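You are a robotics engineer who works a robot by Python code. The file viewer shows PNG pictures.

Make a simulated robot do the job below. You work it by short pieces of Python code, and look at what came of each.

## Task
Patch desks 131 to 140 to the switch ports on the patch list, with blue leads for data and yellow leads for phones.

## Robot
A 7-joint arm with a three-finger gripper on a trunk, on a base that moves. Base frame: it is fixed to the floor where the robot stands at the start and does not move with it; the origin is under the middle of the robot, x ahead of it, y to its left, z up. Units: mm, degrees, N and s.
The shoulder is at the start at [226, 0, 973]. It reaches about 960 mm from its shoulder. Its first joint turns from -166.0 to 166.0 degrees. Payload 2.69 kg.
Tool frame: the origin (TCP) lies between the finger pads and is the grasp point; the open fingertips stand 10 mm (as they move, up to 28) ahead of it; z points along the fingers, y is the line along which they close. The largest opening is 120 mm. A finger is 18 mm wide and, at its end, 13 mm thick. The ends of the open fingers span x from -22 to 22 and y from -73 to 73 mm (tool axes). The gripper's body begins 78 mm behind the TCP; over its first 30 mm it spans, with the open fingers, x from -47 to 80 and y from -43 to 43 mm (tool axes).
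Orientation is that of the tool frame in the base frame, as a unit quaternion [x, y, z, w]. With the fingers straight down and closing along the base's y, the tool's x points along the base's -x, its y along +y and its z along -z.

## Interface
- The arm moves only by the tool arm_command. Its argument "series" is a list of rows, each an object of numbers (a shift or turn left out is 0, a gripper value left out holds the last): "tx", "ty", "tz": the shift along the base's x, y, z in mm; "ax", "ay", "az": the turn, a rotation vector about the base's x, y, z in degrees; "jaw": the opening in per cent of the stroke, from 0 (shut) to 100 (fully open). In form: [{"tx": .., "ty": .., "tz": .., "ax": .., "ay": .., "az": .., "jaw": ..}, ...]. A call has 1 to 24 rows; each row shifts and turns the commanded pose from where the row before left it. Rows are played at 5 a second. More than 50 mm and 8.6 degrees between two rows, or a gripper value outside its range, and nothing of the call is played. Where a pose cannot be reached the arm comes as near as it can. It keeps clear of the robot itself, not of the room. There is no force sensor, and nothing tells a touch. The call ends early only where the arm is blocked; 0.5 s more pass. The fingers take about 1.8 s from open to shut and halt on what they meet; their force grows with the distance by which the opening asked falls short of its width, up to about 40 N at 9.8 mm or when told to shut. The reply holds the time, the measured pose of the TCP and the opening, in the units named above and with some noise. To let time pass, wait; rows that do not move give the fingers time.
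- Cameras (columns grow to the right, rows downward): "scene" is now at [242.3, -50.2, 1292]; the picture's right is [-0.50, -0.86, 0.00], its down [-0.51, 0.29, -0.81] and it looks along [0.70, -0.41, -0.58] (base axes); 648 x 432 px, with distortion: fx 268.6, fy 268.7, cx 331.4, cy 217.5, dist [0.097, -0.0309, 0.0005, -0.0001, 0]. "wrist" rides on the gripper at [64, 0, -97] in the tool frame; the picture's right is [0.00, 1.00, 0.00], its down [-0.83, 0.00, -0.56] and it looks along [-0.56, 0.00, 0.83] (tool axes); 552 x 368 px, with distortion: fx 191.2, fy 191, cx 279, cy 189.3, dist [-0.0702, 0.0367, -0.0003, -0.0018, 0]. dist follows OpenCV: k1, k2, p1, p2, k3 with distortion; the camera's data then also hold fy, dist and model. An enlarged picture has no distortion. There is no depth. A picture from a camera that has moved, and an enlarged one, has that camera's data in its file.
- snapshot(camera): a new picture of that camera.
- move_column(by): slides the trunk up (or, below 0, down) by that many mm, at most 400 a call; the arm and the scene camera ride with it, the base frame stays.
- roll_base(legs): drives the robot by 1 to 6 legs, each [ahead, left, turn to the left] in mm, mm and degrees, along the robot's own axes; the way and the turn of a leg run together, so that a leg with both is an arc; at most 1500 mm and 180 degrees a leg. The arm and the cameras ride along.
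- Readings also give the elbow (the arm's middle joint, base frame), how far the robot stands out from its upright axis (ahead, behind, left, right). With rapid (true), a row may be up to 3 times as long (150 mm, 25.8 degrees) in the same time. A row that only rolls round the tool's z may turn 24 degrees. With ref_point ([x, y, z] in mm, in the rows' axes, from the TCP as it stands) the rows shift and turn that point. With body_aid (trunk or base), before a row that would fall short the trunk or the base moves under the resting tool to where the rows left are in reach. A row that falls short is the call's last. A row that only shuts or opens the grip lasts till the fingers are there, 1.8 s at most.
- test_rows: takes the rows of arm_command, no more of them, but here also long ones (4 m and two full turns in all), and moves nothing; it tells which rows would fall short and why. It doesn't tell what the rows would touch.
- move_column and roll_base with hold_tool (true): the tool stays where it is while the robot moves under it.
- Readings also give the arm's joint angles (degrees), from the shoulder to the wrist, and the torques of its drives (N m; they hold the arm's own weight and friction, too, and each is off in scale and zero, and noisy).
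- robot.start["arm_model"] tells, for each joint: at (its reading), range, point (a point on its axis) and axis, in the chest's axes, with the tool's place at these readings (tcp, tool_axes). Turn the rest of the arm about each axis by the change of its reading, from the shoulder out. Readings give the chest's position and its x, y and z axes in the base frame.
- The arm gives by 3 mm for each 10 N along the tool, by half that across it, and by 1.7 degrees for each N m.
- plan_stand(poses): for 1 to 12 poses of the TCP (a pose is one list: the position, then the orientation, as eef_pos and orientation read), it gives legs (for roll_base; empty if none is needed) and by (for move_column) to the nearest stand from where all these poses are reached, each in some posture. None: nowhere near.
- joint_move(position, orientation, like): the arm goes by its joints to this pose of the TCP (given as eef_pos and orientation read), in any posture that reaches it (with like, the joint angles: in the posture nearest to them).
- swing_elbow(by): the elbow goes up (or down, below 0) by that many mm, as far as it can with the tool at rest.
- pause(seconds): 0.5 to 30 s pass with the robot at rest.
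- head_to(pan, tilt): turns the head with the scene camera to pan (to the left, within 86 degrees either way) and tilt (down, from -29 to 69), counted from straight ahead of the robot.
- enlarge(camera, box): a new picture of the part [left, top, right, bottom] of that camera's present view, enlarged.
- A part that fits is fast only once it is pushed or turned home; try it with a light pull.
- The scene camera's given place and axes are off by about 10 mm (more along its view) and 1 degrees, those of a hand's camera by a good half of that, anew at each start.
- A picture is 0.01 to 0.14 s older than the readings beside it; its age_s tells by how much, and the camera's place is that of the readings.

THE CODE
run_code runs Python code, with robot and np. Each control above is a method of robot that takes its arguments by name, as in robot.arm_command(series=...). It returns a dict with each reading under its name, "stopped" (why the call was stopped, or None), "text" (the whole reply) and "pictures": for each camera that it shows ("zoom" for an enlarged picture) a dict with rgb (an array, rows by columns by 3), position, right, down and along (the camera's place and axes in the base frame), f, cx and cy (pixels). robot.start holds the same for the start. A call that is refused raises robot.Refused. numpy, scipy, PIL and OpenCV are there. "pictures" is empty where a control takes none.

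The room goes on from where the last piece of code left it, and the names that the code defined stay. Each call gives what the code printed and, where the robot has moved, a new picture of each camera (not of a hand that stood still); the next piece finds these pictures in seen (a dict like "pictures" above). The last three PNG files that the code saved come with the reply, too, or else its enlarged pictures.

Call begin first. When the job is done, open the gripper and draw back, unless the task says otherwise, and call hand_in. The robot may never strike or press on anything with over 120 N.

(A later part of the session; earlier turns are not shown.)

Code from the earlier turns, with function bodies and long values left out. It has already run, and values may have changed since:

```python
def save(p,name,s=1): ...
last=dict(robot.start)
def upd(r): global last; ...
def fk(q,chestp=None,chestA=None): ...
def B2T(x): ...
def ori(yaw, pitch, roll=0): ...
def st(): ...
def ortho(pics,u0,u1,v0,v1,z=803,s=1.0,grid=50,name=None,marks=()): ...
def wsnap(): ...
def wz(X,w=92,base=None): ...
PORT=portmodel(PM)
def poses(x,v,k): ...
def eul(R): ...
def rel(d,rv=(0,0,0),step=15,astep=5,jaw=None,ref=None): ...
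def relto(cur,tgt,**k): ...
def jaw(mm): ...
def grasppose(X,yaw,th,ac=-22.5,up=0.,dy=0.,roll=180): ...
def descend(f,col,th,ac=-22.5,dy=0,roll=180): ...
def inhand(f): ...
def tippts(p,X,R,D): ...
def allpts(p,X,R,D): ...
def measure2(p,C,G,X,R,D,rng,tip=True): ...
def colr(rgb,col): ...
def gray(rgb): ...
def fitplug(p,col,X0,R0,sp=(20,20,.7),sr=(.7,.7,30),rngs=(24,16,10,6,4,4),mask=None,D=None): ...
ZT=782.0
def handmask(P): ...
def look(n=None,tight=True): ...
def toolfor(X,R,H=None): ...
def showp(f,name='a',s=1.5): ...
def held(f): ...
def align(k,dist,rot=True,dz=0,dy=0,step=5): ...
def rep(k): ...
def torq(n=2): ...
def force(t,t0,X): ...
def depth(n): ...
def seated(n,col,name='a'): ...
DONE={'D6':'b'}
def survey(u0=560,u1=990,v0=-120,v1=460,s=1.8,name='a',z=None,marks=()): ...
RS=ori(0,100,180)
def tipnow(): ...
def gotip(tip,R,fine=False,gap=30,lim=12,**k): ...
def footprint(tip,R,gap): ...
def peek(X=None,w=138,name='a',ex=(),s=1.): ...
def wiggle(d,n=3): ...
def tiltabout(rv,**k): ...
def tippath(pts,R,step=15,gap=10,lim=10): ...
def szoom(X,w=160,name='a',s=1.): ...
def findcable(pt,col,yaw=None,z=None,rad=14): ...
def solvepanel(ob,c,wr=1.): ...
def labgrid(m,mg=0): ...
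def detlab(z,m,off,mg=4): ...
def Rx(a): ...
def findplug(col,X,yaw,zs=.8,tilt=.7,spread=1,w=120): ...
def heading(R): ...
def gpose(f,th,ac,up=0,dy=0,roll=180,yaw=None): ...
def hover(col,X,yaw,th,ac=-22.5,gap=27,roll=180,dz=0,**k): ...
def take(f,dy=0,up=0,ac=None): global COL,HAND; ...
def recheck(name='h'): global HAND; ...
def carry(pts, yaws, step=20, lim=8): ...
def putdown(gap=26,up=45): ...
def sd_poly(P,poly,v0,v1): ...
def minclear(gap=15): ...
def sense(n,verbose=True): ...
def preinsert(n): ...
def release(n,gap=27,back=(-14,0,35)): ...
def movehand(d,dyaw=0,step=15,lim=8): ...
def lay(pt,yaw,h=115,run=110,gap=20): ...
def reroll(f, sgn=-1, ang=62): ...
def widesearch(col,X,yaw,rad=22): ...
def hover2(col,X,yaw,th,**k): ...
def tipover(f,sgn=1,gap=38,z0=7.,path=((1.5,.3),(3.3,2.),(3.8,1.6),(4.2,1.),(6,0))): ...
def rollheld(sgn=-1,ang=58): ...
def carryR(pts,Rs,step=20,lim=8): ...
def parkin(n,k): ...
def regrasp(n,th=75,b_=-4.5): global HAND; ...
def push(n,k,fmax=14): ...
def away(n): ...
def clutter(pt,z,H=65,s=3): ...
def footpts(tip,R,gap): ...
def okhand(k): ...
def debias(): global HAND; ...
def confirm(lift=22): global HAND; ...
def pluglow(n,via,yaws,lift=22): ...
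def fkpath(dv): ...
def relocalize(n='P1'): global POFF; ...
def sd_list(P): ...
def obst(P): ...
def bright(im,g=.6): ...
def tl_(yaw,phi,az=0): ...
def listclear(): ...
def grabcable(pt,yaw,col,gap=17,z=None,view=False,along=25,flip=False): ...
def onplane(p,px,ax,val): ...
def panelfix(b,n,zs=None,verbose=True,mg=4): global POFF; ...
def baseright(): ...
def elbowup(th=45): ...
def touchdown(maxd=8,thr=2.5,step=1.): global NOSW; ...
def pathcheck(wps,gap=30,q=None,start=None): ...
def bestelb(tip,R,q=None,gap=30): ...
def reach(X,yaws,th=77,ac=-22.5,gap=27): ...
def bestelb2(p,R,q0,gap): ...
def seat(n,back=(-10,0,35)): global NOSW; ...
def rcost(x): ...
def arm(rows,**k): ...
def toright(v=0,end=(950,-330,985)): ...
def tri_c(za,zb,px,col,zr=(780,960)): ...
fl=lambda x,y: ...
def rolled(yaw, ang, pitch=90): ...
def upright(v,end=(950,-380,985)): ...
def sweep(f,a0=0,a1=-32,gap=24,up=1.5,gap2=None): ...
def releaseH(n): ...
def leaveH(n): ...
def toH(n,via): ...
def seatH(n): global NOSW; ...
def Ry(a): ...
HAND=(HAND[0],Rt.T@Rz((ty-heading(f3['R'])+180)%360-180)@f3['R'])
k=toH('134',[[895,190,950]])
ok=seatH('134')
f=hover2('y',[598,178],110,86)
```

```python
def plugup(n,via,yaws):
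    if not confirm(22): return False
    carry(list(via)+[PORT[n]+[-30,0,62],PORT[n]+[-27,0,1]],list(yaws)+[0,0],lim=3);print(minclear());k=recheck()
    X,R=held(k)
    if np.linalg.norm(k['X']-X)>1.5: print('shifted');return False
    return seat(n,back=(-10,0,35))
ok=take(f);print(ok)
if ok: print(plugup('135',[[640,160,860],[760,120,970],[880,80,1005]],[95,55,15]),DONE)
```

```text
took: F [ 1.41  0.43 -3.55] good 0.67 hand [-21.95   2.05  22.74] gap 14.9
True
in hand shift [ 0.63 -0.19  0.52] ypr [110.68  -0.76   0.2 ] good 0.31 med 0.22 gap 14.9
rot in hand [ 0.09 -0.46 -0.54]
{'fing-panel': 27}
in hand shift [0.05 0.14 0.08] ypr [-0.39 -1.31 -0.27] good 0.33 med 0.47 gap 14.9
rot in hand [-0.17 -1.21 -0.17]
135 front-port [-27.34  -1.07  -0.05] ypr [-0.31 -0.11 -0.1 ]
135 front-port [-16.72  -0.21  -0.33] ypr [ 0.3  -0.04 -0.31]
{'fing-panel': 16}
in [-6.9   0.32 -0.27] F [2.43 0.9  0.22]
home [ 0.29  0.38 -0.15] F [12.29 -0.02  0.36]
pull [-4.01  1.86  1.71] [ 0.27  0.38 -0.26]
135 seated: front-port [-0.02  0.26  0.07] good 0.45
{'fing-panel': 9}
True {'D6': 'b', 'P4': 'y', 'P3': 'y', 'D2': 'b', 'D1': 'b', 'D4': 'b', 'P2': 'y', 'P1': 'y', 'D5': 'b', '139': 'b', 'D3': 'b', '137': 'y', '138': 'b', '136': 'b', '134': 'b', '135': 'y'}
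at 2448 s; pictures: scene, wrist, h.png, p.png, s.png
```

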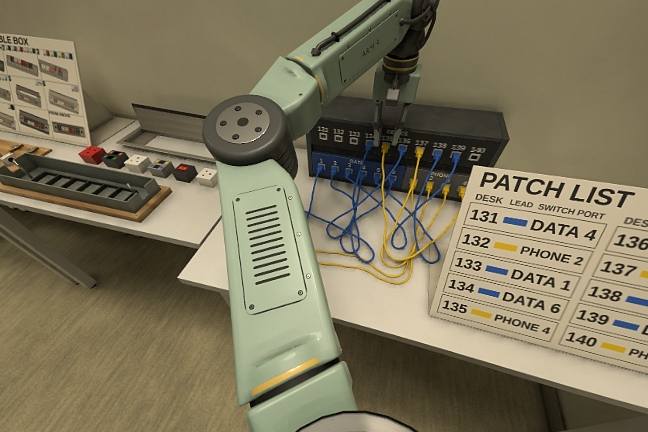

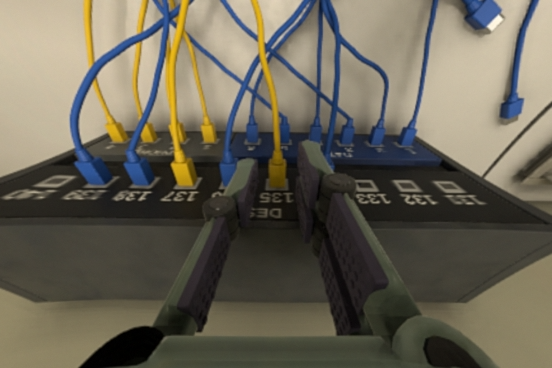

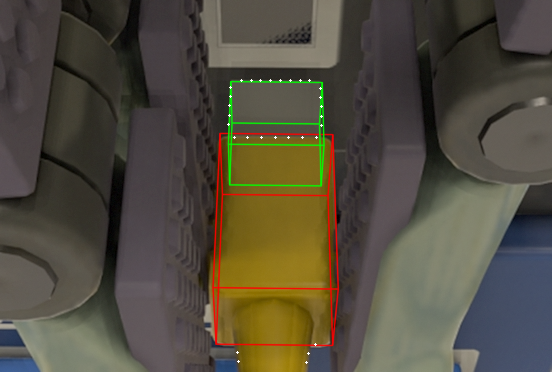

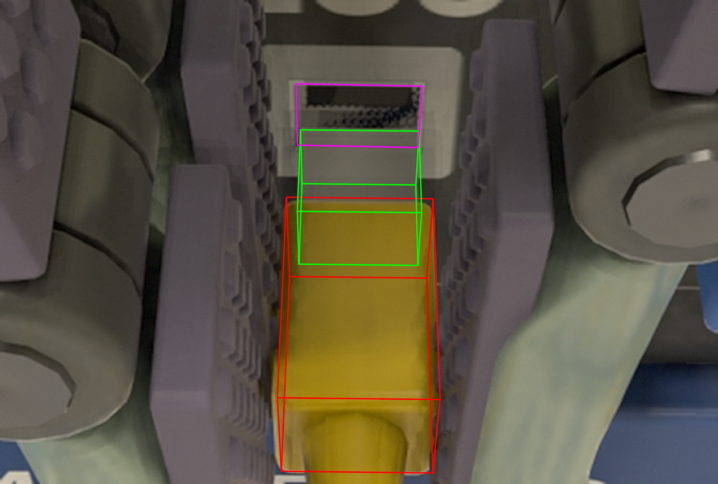

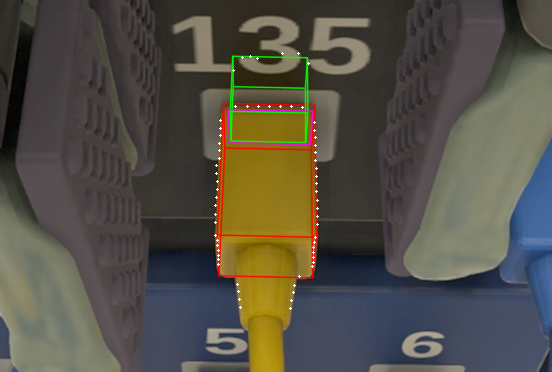

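```python
tippath([[935,66,1005],[850,40,1010],[810,0,975]],[ori(0,86,180),ori(-50,90,180),ori(-90,90,180)],step=30,gap=30,lim=8);jaw(120);robot.pause(seconds=.6);print(minclear())
b=wsnap();ps=[b]+[wz([u_,-50,800],110,base=b) for u_ in(680,740,800,860,920)]
im=ortho(ps,650,985,-175,45,z=ZT+15,s=3.6,grid=0);save(im,'a');save(b['rgb'],'b',2)
```

```text
{}
at 2455 s; pictures: scene, wrist, a.png, b.png
```

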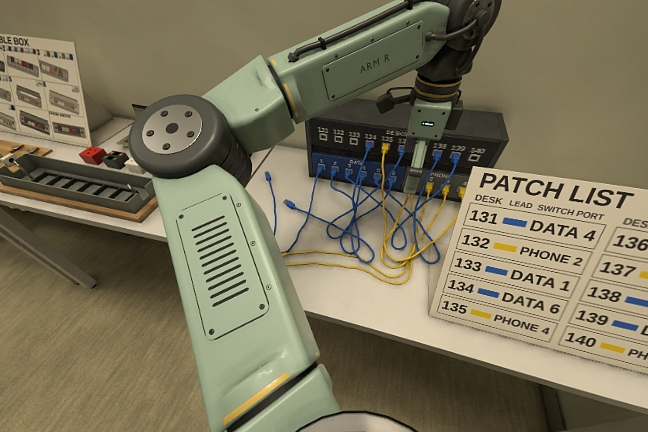

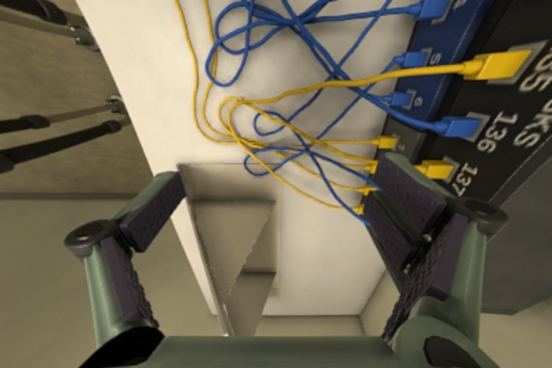

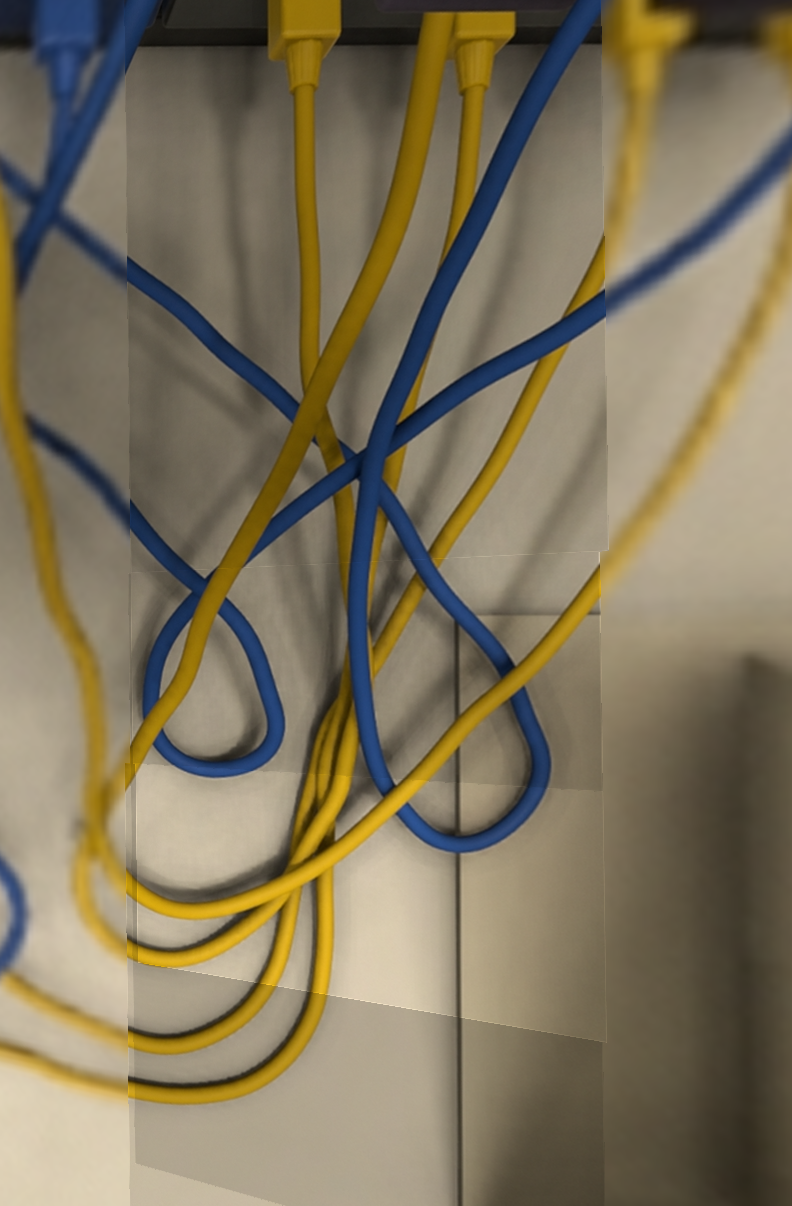

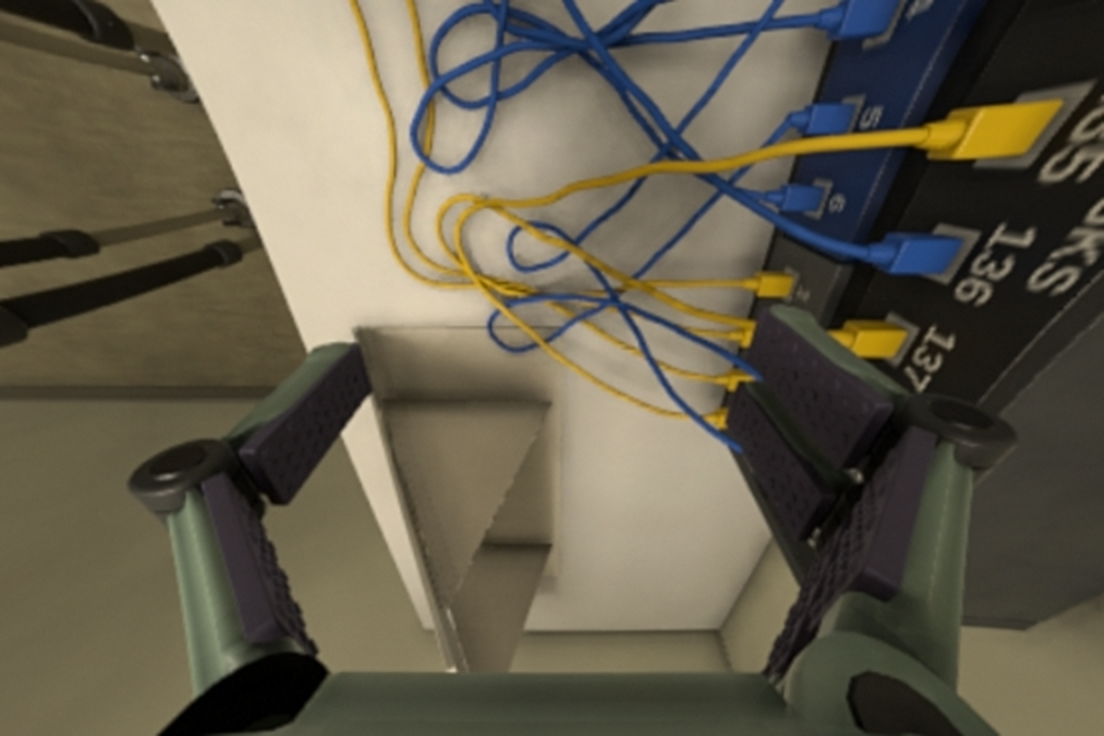

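```python
REF=ps
jaw(30);tippath([[760,120,980],[660,260,920]],[ori(0,90,180),ori(110,86,180)],step=30,gap=30)
f=hover2('y',[636,270],120,86,gap=22);print(minclear(),last['joint angles'])
```

```text
found [635.3  262.95 787.08] ypr [120.95   0.03  -0.01] good flat 0.72 side 0.38
{'fing-table': 32} [-94.6, 103.0, 90.6, 122.9, -98.2, -86.0, -147.8]
at 2468 s; pictures: scene, wrist, h.png
```

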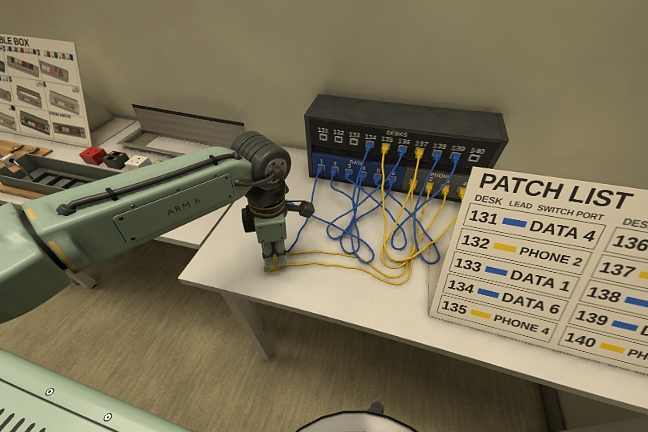

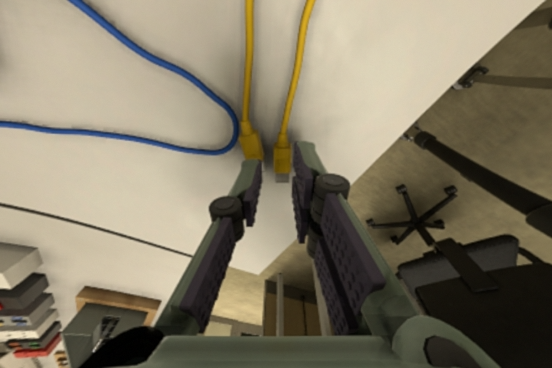

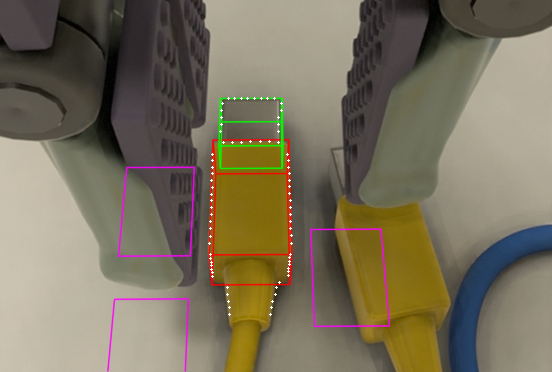

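```python
ok=grabcable([661,212],108,'y',along=10);print(ok)
if ok:
    rel([0,0,2]);robot.pause(seconds=.5);peek(w=220,name='b');movehand([-32,-28,0],0,step=6);rel([0,0,-1]);jaw(17);rel([0,0,35])
    f=hover2('y',[610,238],112,86,gap=25);print(minclear(),last['joint angles'])
```

```text
cable (np.float64(3.4229158462522755), array([658.62, 211.03]), np.float64(108.60475576195125), np.float64(5.507921562451468))
touch after 8.0 F [ 0.42 -0.05 -5.16] tip [659.98 211.15 780.9 ]
gap 3.7 listclear 258 253 253 252
True
found [617.96 235.43 788.09] ypr [107.83   0.01   0.1 ] good flat 0.15 side 0.14
retry at [628.76 237.08] 73.2911214093798
found [628.87 238.47 787.81] ypr [70.32 -0.2   0.04] good flat 0.81 side 0.30
{'fing-table': 32} [-98.2, 100.9, 87.0, 132.9, -96.2, -86.1, -108.3]
at 2495 s; pictures: scene, wrist, b.png, h.png
```

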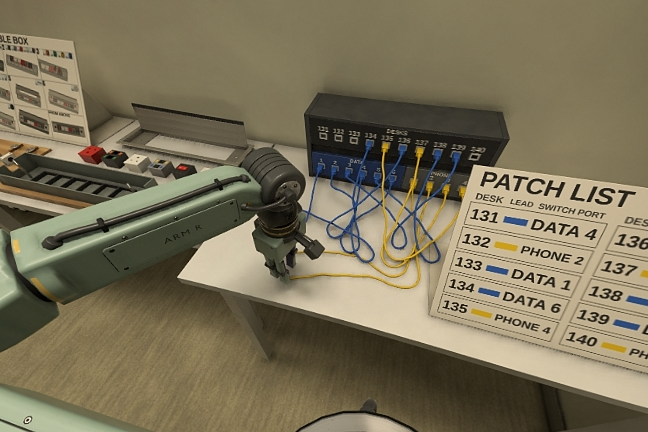

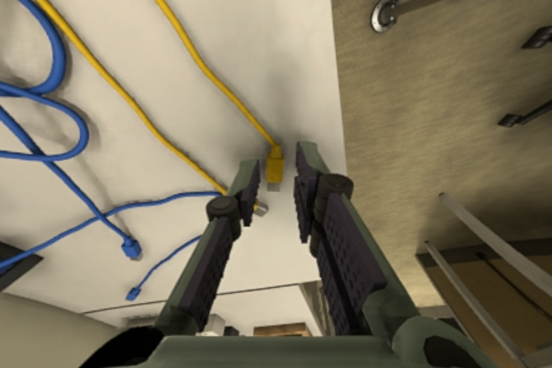

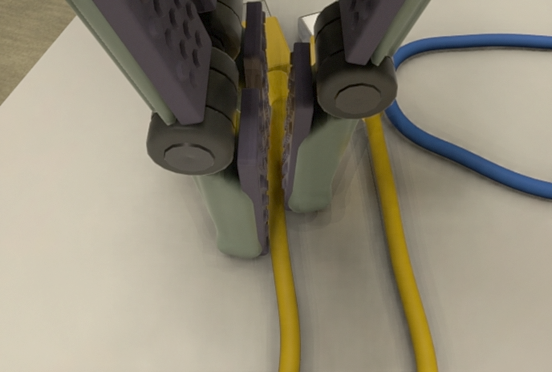

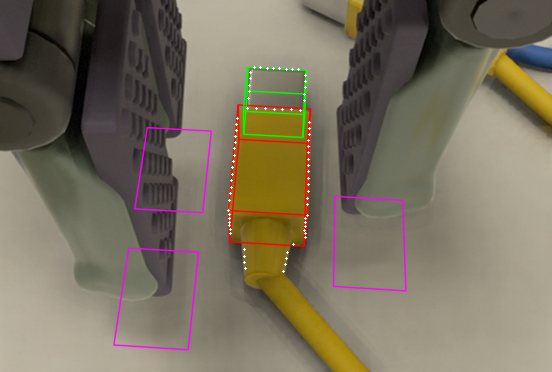

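```python
ok=take(f);print(ok)
if ok and confirm(22):
    z0=szoom([800,-50,800],w=120,name='a',s=1.5)
    carry([[640,250,900],[660,270,1000]],[75,75],step=15);robot.pause(seconds=.8)
    z1=szoom([800,-50,800],w=120,name='b',s=1.5);st()
```

```text
took: F [-0.02  0.06 -0.37] good 0.77 hand [-22.26   2.78  23.34] gap 14.6
True
in hand shift [ 0.25 -0.25  0.07] ypr [69.71 -0.6  -0.33] good 0.27 med 0.17 gap 14.6
rot in hand [-0.43 -0.14 -0.7 ]
t 2504.3 pos [ 656.33  246.96 1023.5 ] z [ 0.02  0.06 -1.  ] x [-0.27 -0.96 -0.06] gap 14.6 q [-95.7, 111.4, 68.4, 113.4, -115.0, -100.2, -98.3] elb [ 318.23  349.37 1182.7 ]
at 2505 s; pictures: scene, wrist, h.png, a.png, b.png
```

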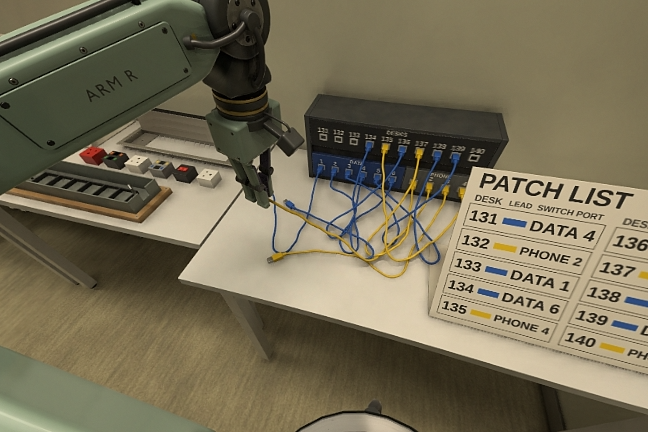

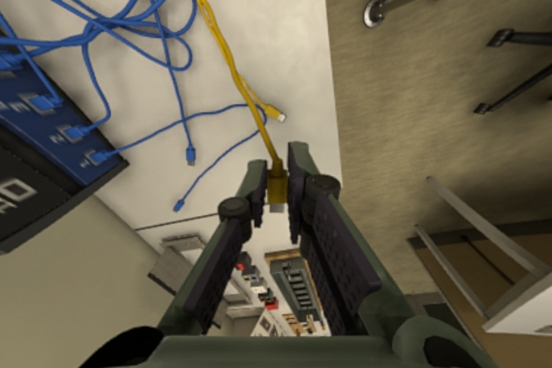

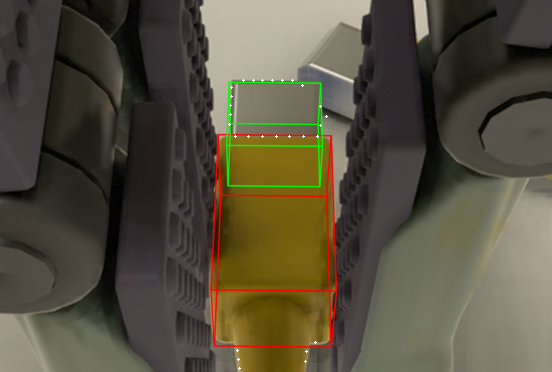

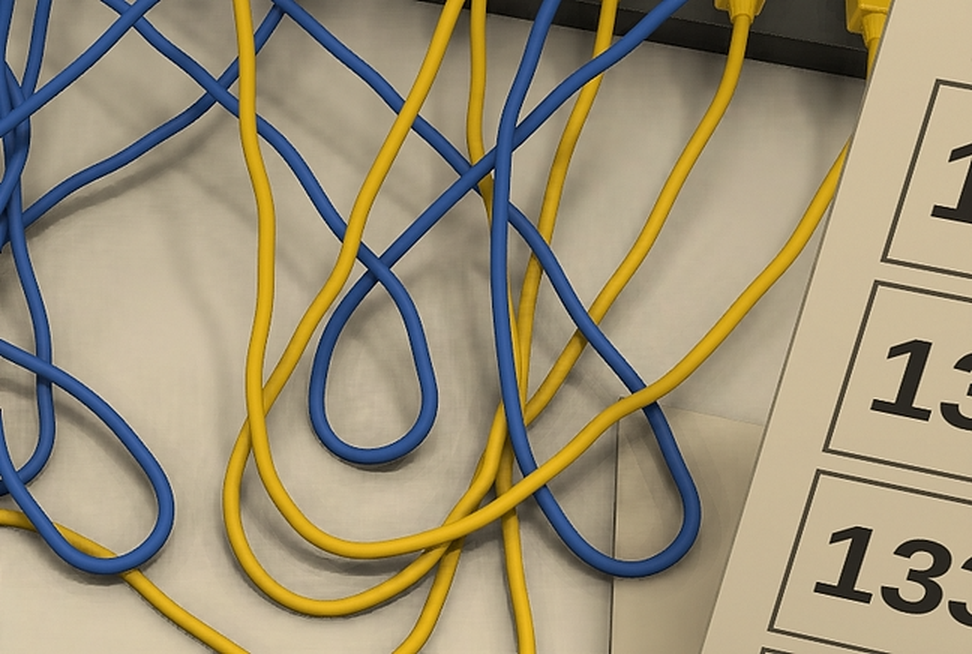

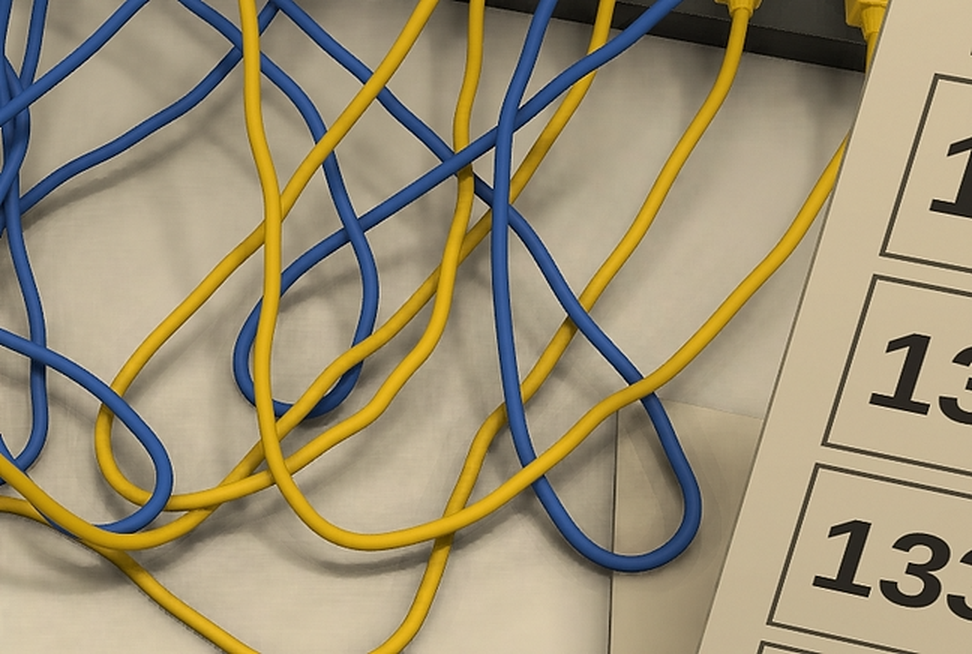

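```python
n='132';carry([[780,230,1010],[890,195,1005],PORT[n]+[-30,0,62],PORT[n]+[-27,0,1]],[50,15,0,0],lim=3);print(minclear());k=recheck()
X,R=held(k)
if np.linalg.norm(k['X']-X)<1.5: print(seat(n,back=(-10,0,35)),DONE)
```

```text
{'fing-panel': 26}
in hand shift [ 0.22 -0.04  0.21] ypr [ 0.03 -0.97  0.09] good 0.33 med 0.42 gap 14.6
rot in hand [-0.25 -1.04 -0.21]
132 front-port [-27.16  -1.14  -1.84] ypr [0.17 0.07 0.33]
132 front-port [-17.27   0.56  -0.31] ypr [-0.03 -0.06 -0.2 ]
132 front-port [-17.26   0.56  -0.3 ] ypr [-0.03 -0.06 -0.2 ]
{'fing-panel': 17}
in [-8.2   0.07 -0.24] F [ 2.89 -0.25  2.03]
panel d [-0.58 -0.52  0.57  0.   -0.   -0.  ] ['L134', 'L135'] err 0.0 0.0
home [-0.22  0.   -0.25] F [12.2  -0.17  2.31]
panel d [-1.07  0.76  0.74 -0.01 -0.    0.  ] ['L134', 'L135'] err 0.01 0.01
pull [-5.53 -2.25  2.46] [-0.31  0.02 -0.44]
132 seated: front-port [-0.06 -0.    0.08] good 0.42
{'fing-panel': 8}
True {'D6': 'b', 'P4': 'y', 'P3': 'y', 'D2': 'b', 'D1': 'b', 'D4': 'b', 'P2': 'y', 'P1': 'y', 'D5': 'b', '139': 'b', 'D3': 'b', '137': 'y', '138': 'b', '136': 'b', '134': 'b', '135': 'y', '132': 'y'}
at 2529 s; pictures: scene, wrist, h.png, p.png, s.png
```

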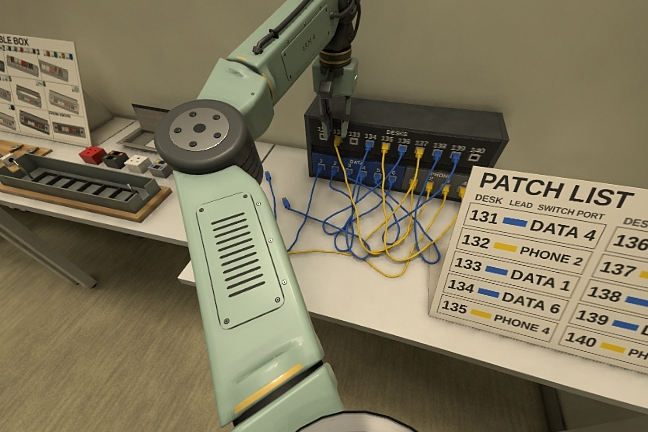

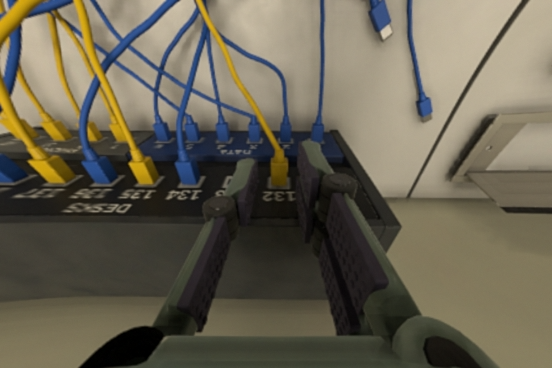

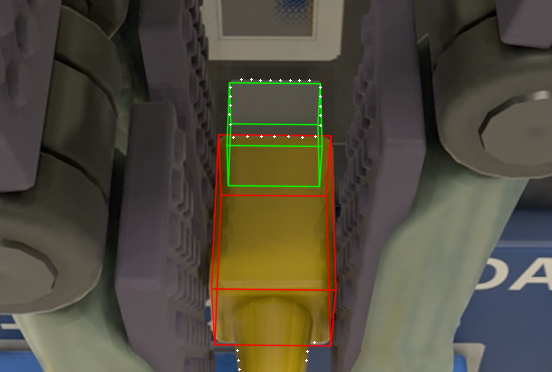

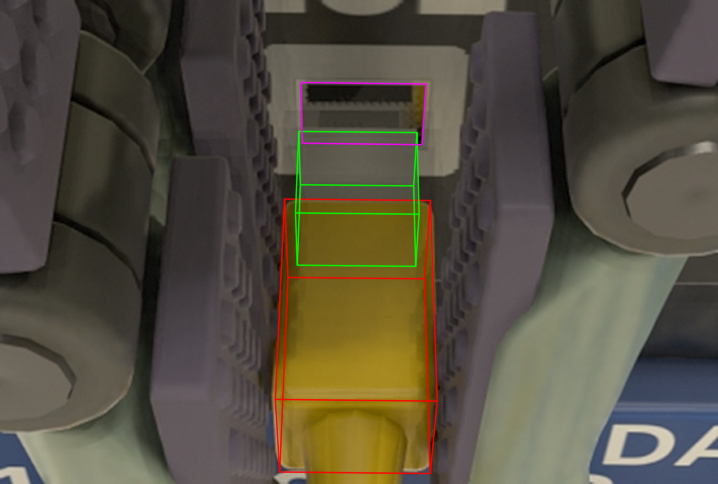

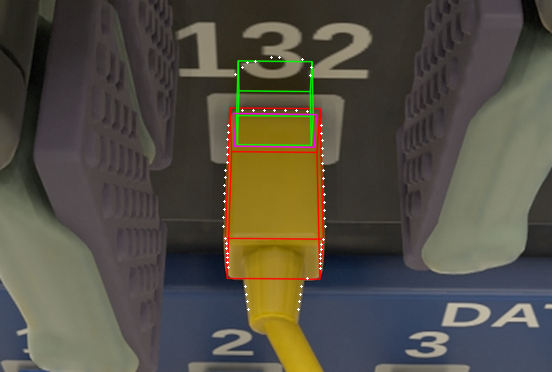

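```python
tippath([[935,192,1005],[760,230,1000]],[ori(0,86,180),RS],step=30,gap=30,lim=5);jaw(120);p=survey(600,990,-160,460,s=1.7)
```

```text
at 2533 s; pictures: scene, wrist, a.png
```

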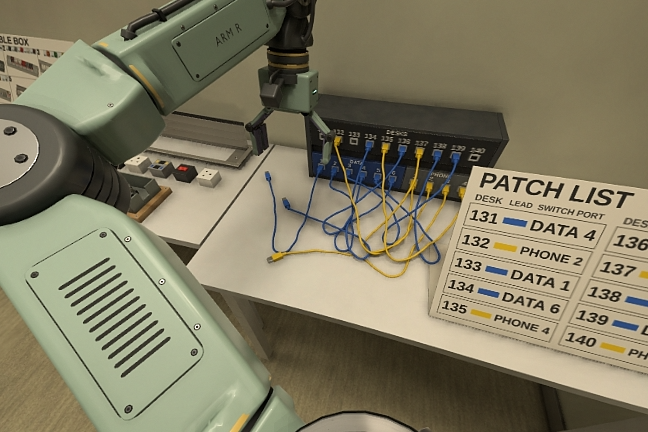

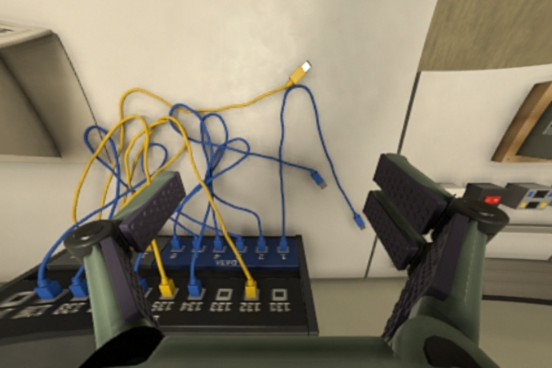

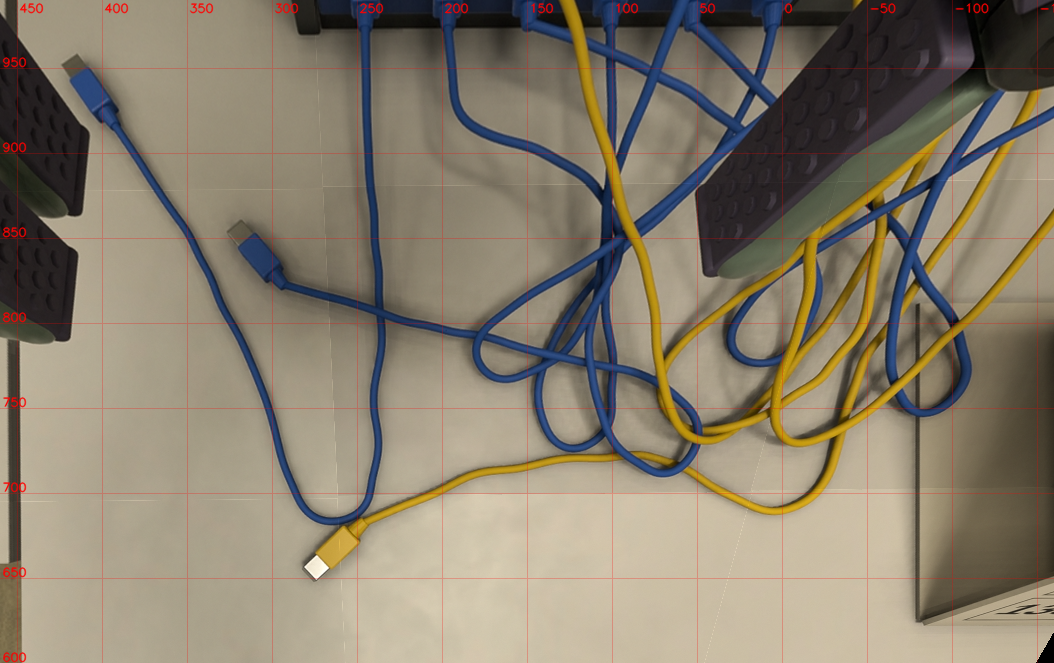

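```python
jaw(30);tippath([[830,305,920]],[ori(38,86,180)],step=30,gap=30)
f=hover2('b',[848,313],38,86,gap=25,tilt=3,zs=1.5);print(minclear(),eul(f['R']))
```

```text
found [846.51 312.86 786.6 ] ypr [40.33 -1.68  0.18] good flat 0.81 side 0.47
{'fing-table': 30} [40.33 -1.68  0.18]
at 2538 s; pictures: scene, wrist, h.png
```

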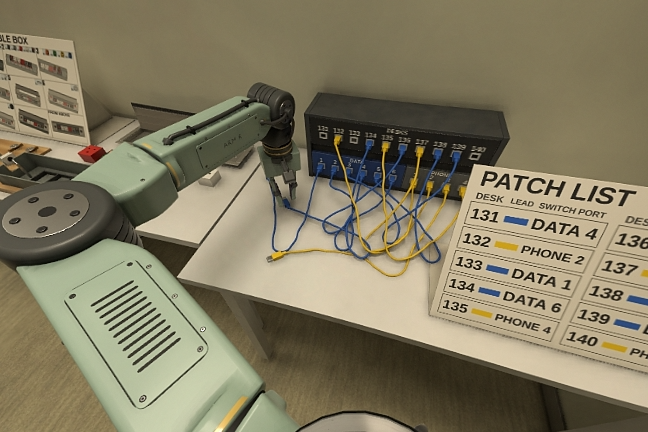

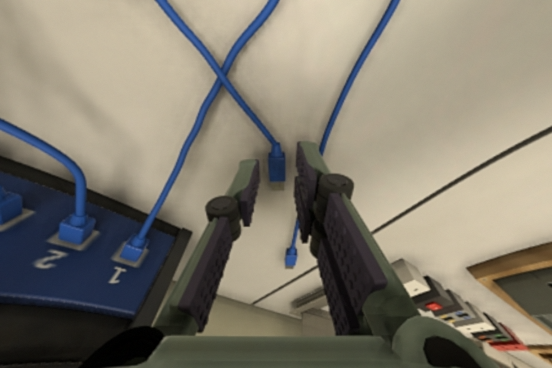

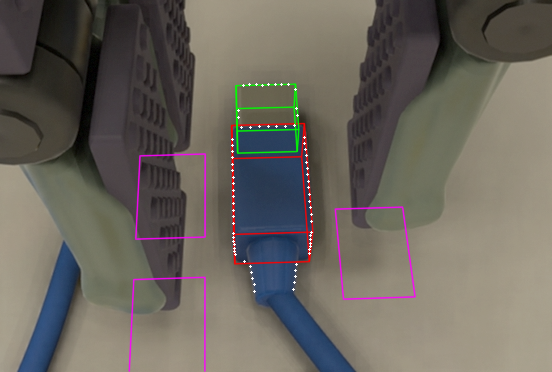

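```python
f=hover2('b',f['X'][:2],40,86,gap=23)
ok=take(f);print(ok)
if ok: print(plugup('131',[[860,305,880],[910,250,960]],[35,10]),DONE)
```

```text
found [846.74 312.64 787.6 ] ypr [40.23 -0.35  0.  ] good flat 0.81 side 0.35
took: F [-0.26 -0.05 -2.34] good 0.74 hand [-21.95   2.82  22.88] gap 14.8
True
in hand shift [0.2  0.06 0.09] ypr [40.42 -1.56 -0.3 ] good 0.28 med 0.23 gap 14.8
rot in hand [-0.4  -0.64 -0.05]
{'fing-panel': 26}
in hand shift [ 0.23 -0.04  0.14] ypr [ 0.32 -1.23 -0.73] good 0.33 med 0.29 gap 14.8
rot in hand [-0.44 -0.86 -0.03]
131 front-port [-28.98  -0.41   1.33] ypr [ 0.26 -0.37 -0.29]
131 front-port [-15.72  -0.74  -1.07] ypr [-0.3   0.26 -0.12]
131 front-port [-16.84  -0.08  -0.14] ypr [-0.38  0.34 -0.05]
{'fing-panel': 15}
in [-7.19  0.03 -0.62] F [2.74 1.37 0.05]
home [ 0.32 -0.04 -0.75] F [12.26  1.66  1.95]
pull [-2.72  0.87  2.79] [ 0.4  -0.02 -0.8 ]
131 seated: front-port [0.   0.26 0.06] good 0.45
{'fing-panel': 6}
True {'D6': 'b', 'P4': 'y', 'P3': 'y', 'D2': 'b', 'D1': 'b', 'D4': 'b', 'P2': 'y', 'P1': 'y', 'D5': 'b', '139': 'b', 'D3': 'b', '137': 'y', '138': 'b', '136': 'b', '134': 'b', '135': 'y', '132': 'y', '131': 'b'}
at 2569 s; pictures: scene, wrist, h.png, p.png, s.png
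```

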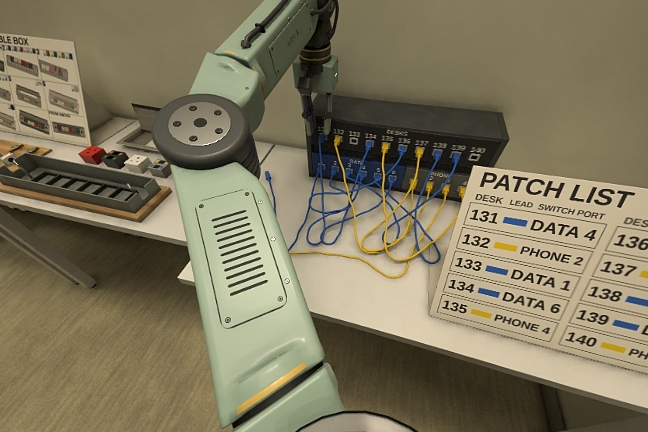

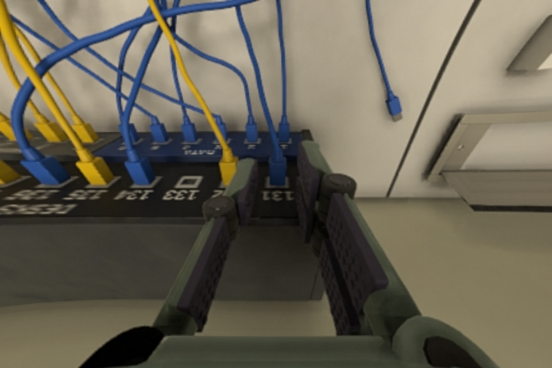

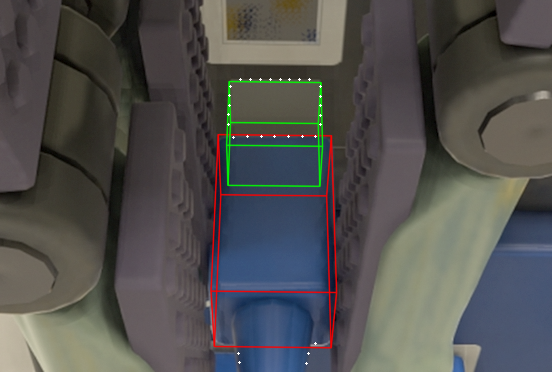

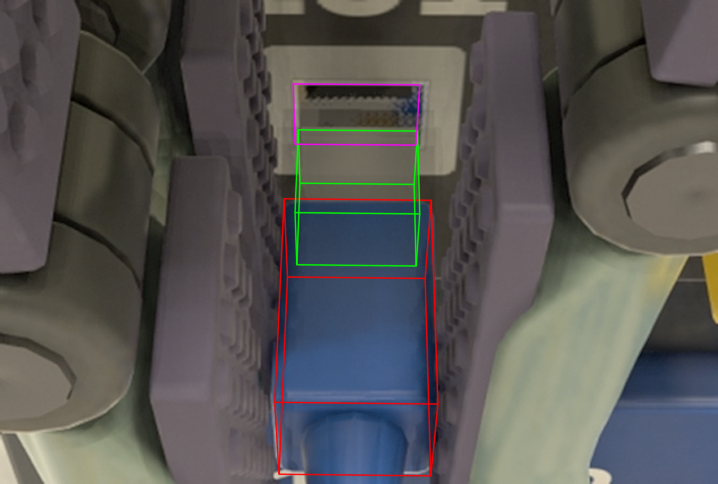

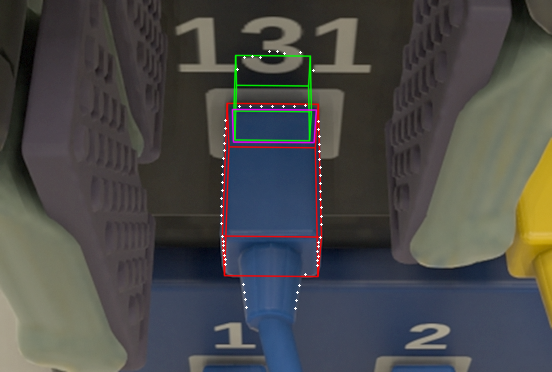

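```python
tippath([[935,234,1005],[780,270,990],[675,255,920]],[ori(0,86,180),ori(60,86,180),ori(130,86,180)],step=30,gap=30,lim=5)
f=hover2('y',[660,268],133,86,gap=22);print(minclear(),last['joint angles'])
```

```text
found [659.82 265.8  787.59] ypr [133.3   -0.01   0.09] good flat 0.80 side 0.33
{'fing-table': 32} [-89.7, 105.1, 93.0, 117.0, -101.2, -84.4, -158.7]
at 2577 s; pictures: scene, wrist, h.png
```

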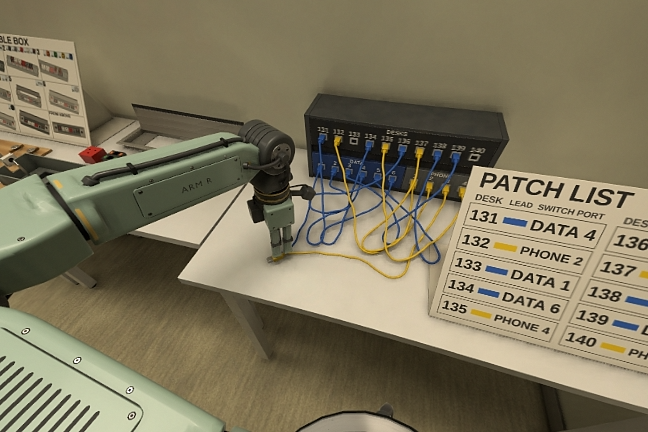

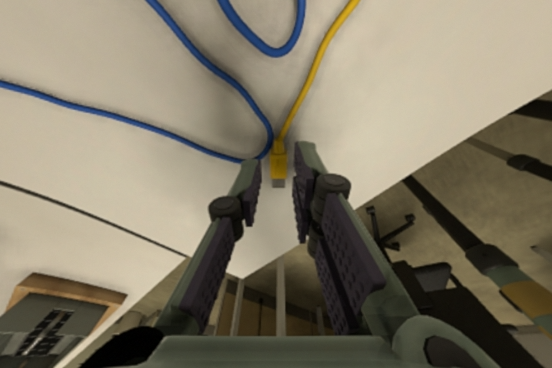

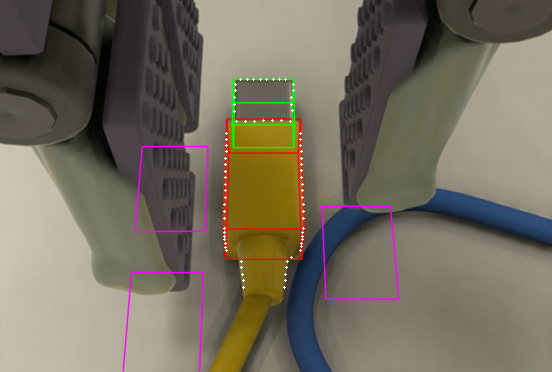

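```python
ok=take(f,ac=-2,up=1);print(ok)
if ok:
    rel([0,0,5]);movehand([-22,-22,0],-15,step=6);putdown(gap=24,up=35)
    f=hover2('y',[638,244],118,86,gap=25);print(minclear())
```

```text
took: F [-0.17  0.2  -3.94] good 0.67 hand [-2.01  3.05 23.59] gap 14.8
True
touch after 7.5 F [-0.03 -0.12 -4.85] tip [638.45 242.42 784.49]
found [636.94 244.6  788.47] ypr [118.8   -0.21   0.06] good flat 0.77 side 0.39
{'fing-table': 32}
at 2593 s; pictures: scene, wrist, h.png
```

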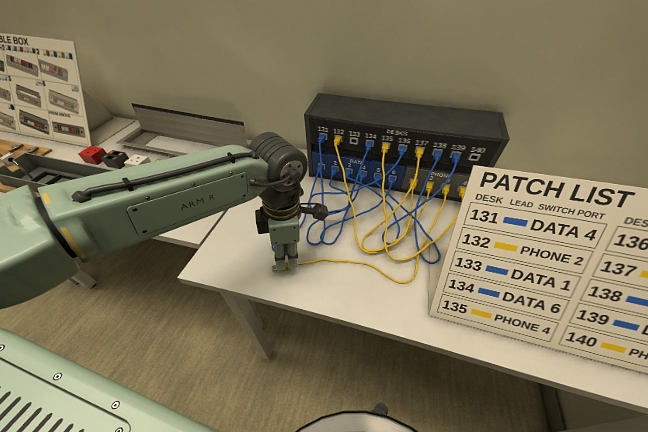

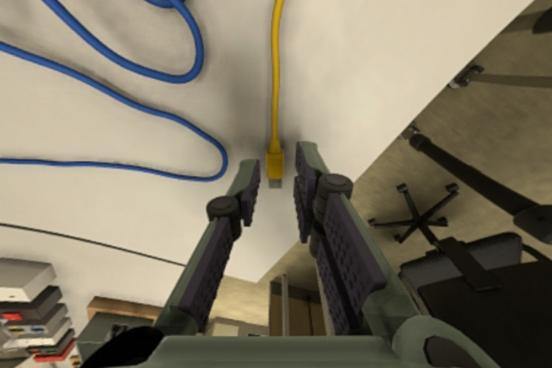

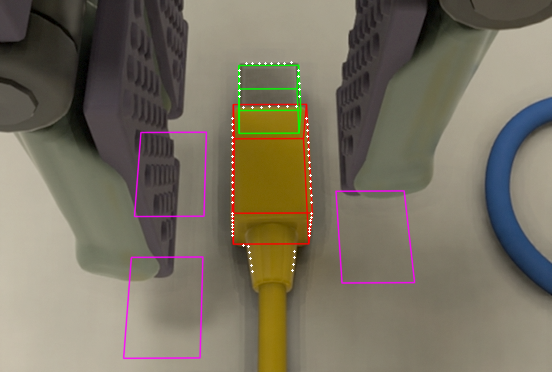

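```python
ok=take(f);print(ok)
if ok: print(plugup('140',[[660,220,900],[760,110,1000],[880,35,1030],[942,-40,1025],[946,-143,1015]],[100,50,15,0,0]),DONE)
```

```text
took: F [-0.3   0.02 -0.16] good 0.74 hand [-21.89   3.29  22.07] gap 14.5
True
in hand shift [-0.09 -0.06 -0.21] ypr [118.3   -1.67   0.54] good 0.30 med 0.25 gap 14.5
rot in hand [ 0.23 -0.32 -0.65]
{'hand-list': 45, 'fing-panel': 25}
in hand shift [-0.06 -0.04 -0.11] ypr [-0.46 -1.58 -0.41] good 0.27 med 0.34 gap 14.5
rot in hand [-0.43 -1.13 -0.55]
140 front-port [-26.58   0.48   0.4 ] ypr [ 0.   -0.45  0.  ]
140 front-port [-17.81   0.21  -0.11] ypr [-0.02  0.08 -0.1 ]
{'fing-panel': 17}
panel d [-1.47 -0.47 -0.44 -0.01 -0.    0.01] ['L138', 'L137'] err 0.03 0.03
in [-7.18  0.54  0.29] F [ 2.86 -1.18 -2.16]
panel d [-1.63  0.64  1.08 -0.02 -0.    0.03] ['L138', 'L137'] err 0.05 0.05
home [-0.13  0.46  0.51] F [12.5  -2.09  0.77]
panel d [-0.74 -0.1   0.39 -0.03 -0.    0.03] ['L138', 'L137'] err 0.06 0.05
pull [-5.48 -0.58  0.25] [-0.72  0.17  0.82]
140 seated: front-port [-0.32  0.08  0.06] good 0.35
{'fing-panel': 10}
True {'D6': 'b', 'P4': 'y', 'P3': 'y', 'D2': 'b', 'D1': 'b', 'D4': 'b', 'P2': 'y', 'P1': 'y', 'D5': 'b', '139': 'b', 'D3': 'b', '137': 'y', '138': 'b', '136': 'b', '134': 'b', '135': 'y', '132': 'y', '131': 'b', '140': 'y'}
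at 2626 s; pictures: scene, wrist, h.png, p.png, s.png
```

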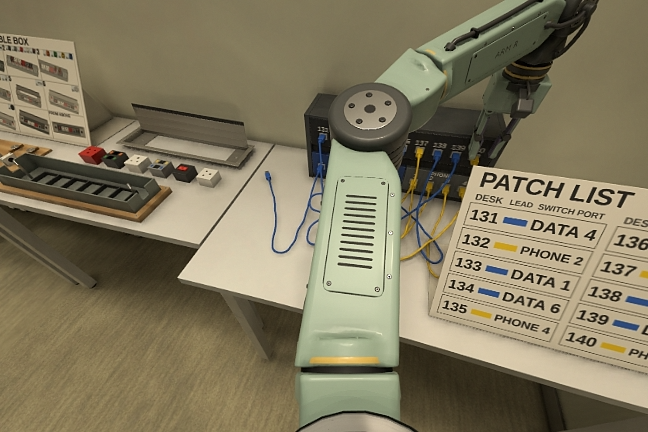

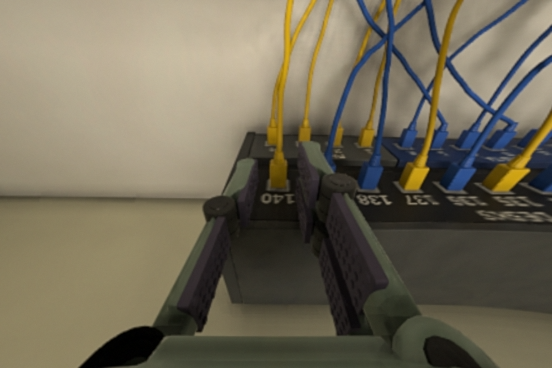

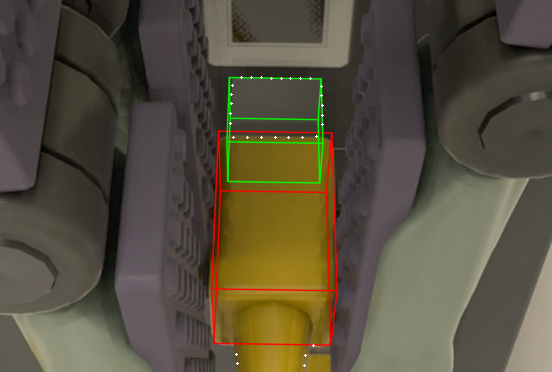

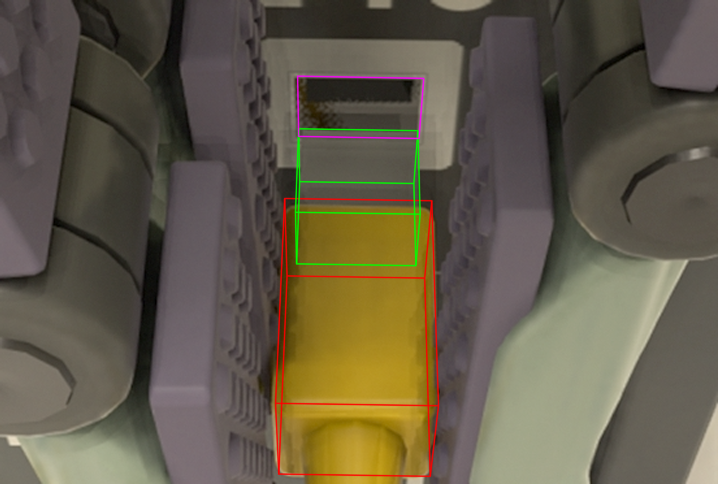

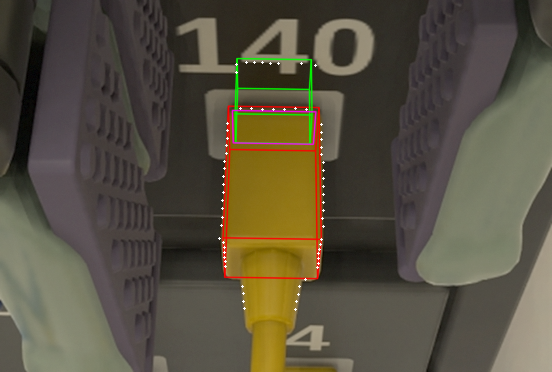

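```python
tippath([[936,-143,1020],[925,0,1030],[780,250,1010]],[ori(0,86,180),ori(0,86,180),RS],step=30,gap=30,lim=5)
upd(robot.roll_base(legs=[[60,30,0]]));jaw(100);robot.pause(seconds=.5);relocalize('D4');print(B2T(fk(last['joint angles'])[2])[1])
jaw(30);tippath([[900,380,930]],[ori(35,86,180)],step=30,gap=30)
f=hover2('b',[945,412],35,86,gap=25);print(minclear())
```

```text
panel d [ 0.4  -1.27  1.24 -0.14 -0.13 -0.02] ['133', 'L131', 'L132', 'LD1', 'LD2'] err 0.16 0.09
[ 379.45   46.62 1035.4 ]
found [944.25 410.79 787.43] ypr [33.94 -0.16  0.01] good flat 0.70 side 0.31
{'fing-table': 31}
at 2641 s; pictures: scene, wrist, h.png
```

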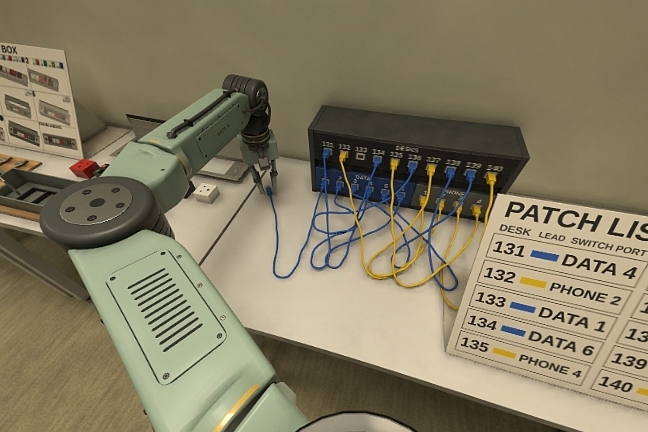

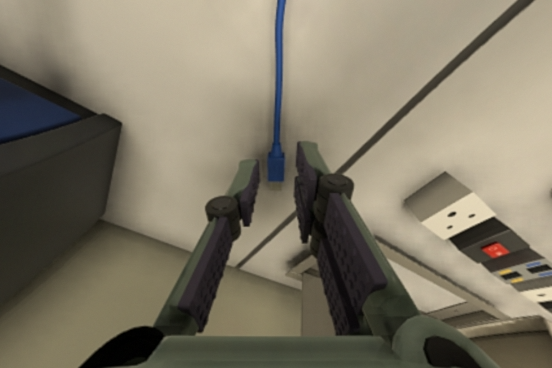

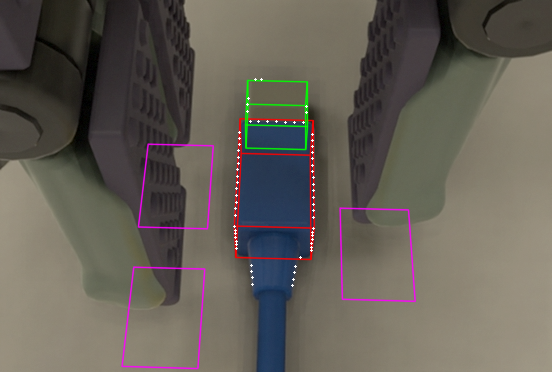

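```python
ok=take(f);print(ok)
if ok: print(plugup('133',[[925,385,900],[890,300,1000],[900,170,1005]],[25,10,0]),len(DONE))
```

```text
took: F [ 0.14  0.02 -0.13] good 0.12 hand [-21.48   4.82  22.02] gap 14.5
True
in hand shift [ 0.52  0.11 -0.46] ypr [33.9  -0.77  0.03] good 0.27 med 0.26 gap 14.5
rot in hand [ 0.07 -0.2   0.04]
{'fing-panel': 25}
in hand shift [ 0.27 -0.1  -0.2 ] ypr [-0.13 -0.35 -0.05] good 0.26 med 0.34 gap 14.5
rot in hand [-0.09 -0.64 -0.08]
133 front-port [-27.19  -0.8    0.89] ypr [-0.13  0.29  0.05]
133 front-port [-17.49  -0.49   0.08] ypr [-0.08 -0.17  0.16]
133 front-port [-16.78   0.69   0.02] ypr [-0.24 -0.16  0.14]
{'fing-panel': 14}
panel d [-1.71  0.09  1.14 -0.12 -0.    0.1 ] ['L135', 'L131'] err 0.04 0.04
in [-7.78  0.57  0.52] F [ 3.11 -1.08 -1.59]
panel d [-1.69 -0.71 -0.53 -0.16 -0.    0.15] ['L135', 'L131'] err 0.05 0.05
panel d [-0.98  0.09 -0.27 -0.13 -0.    0.12] ['L135', 'L131'] err 0.05 0.05
home [-0.94  0.51  0.79] F [17.77 -0.6  -2.57]
panel d [-1.53 -2.08  0.02 -0.13 -0.    0.12] ['L135', 'L131'] err 0.05 0.05
pull [-2.87 -0.74 -1.28] [-1.11  0.53  0.6 ]
133 seated: front-port [-0.32  0.06  0.08] good 0.48
{'fing-panel': 7}
True 20
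at 2673 s; pictures: scene, wrist, h.png, p.png, s.png
```

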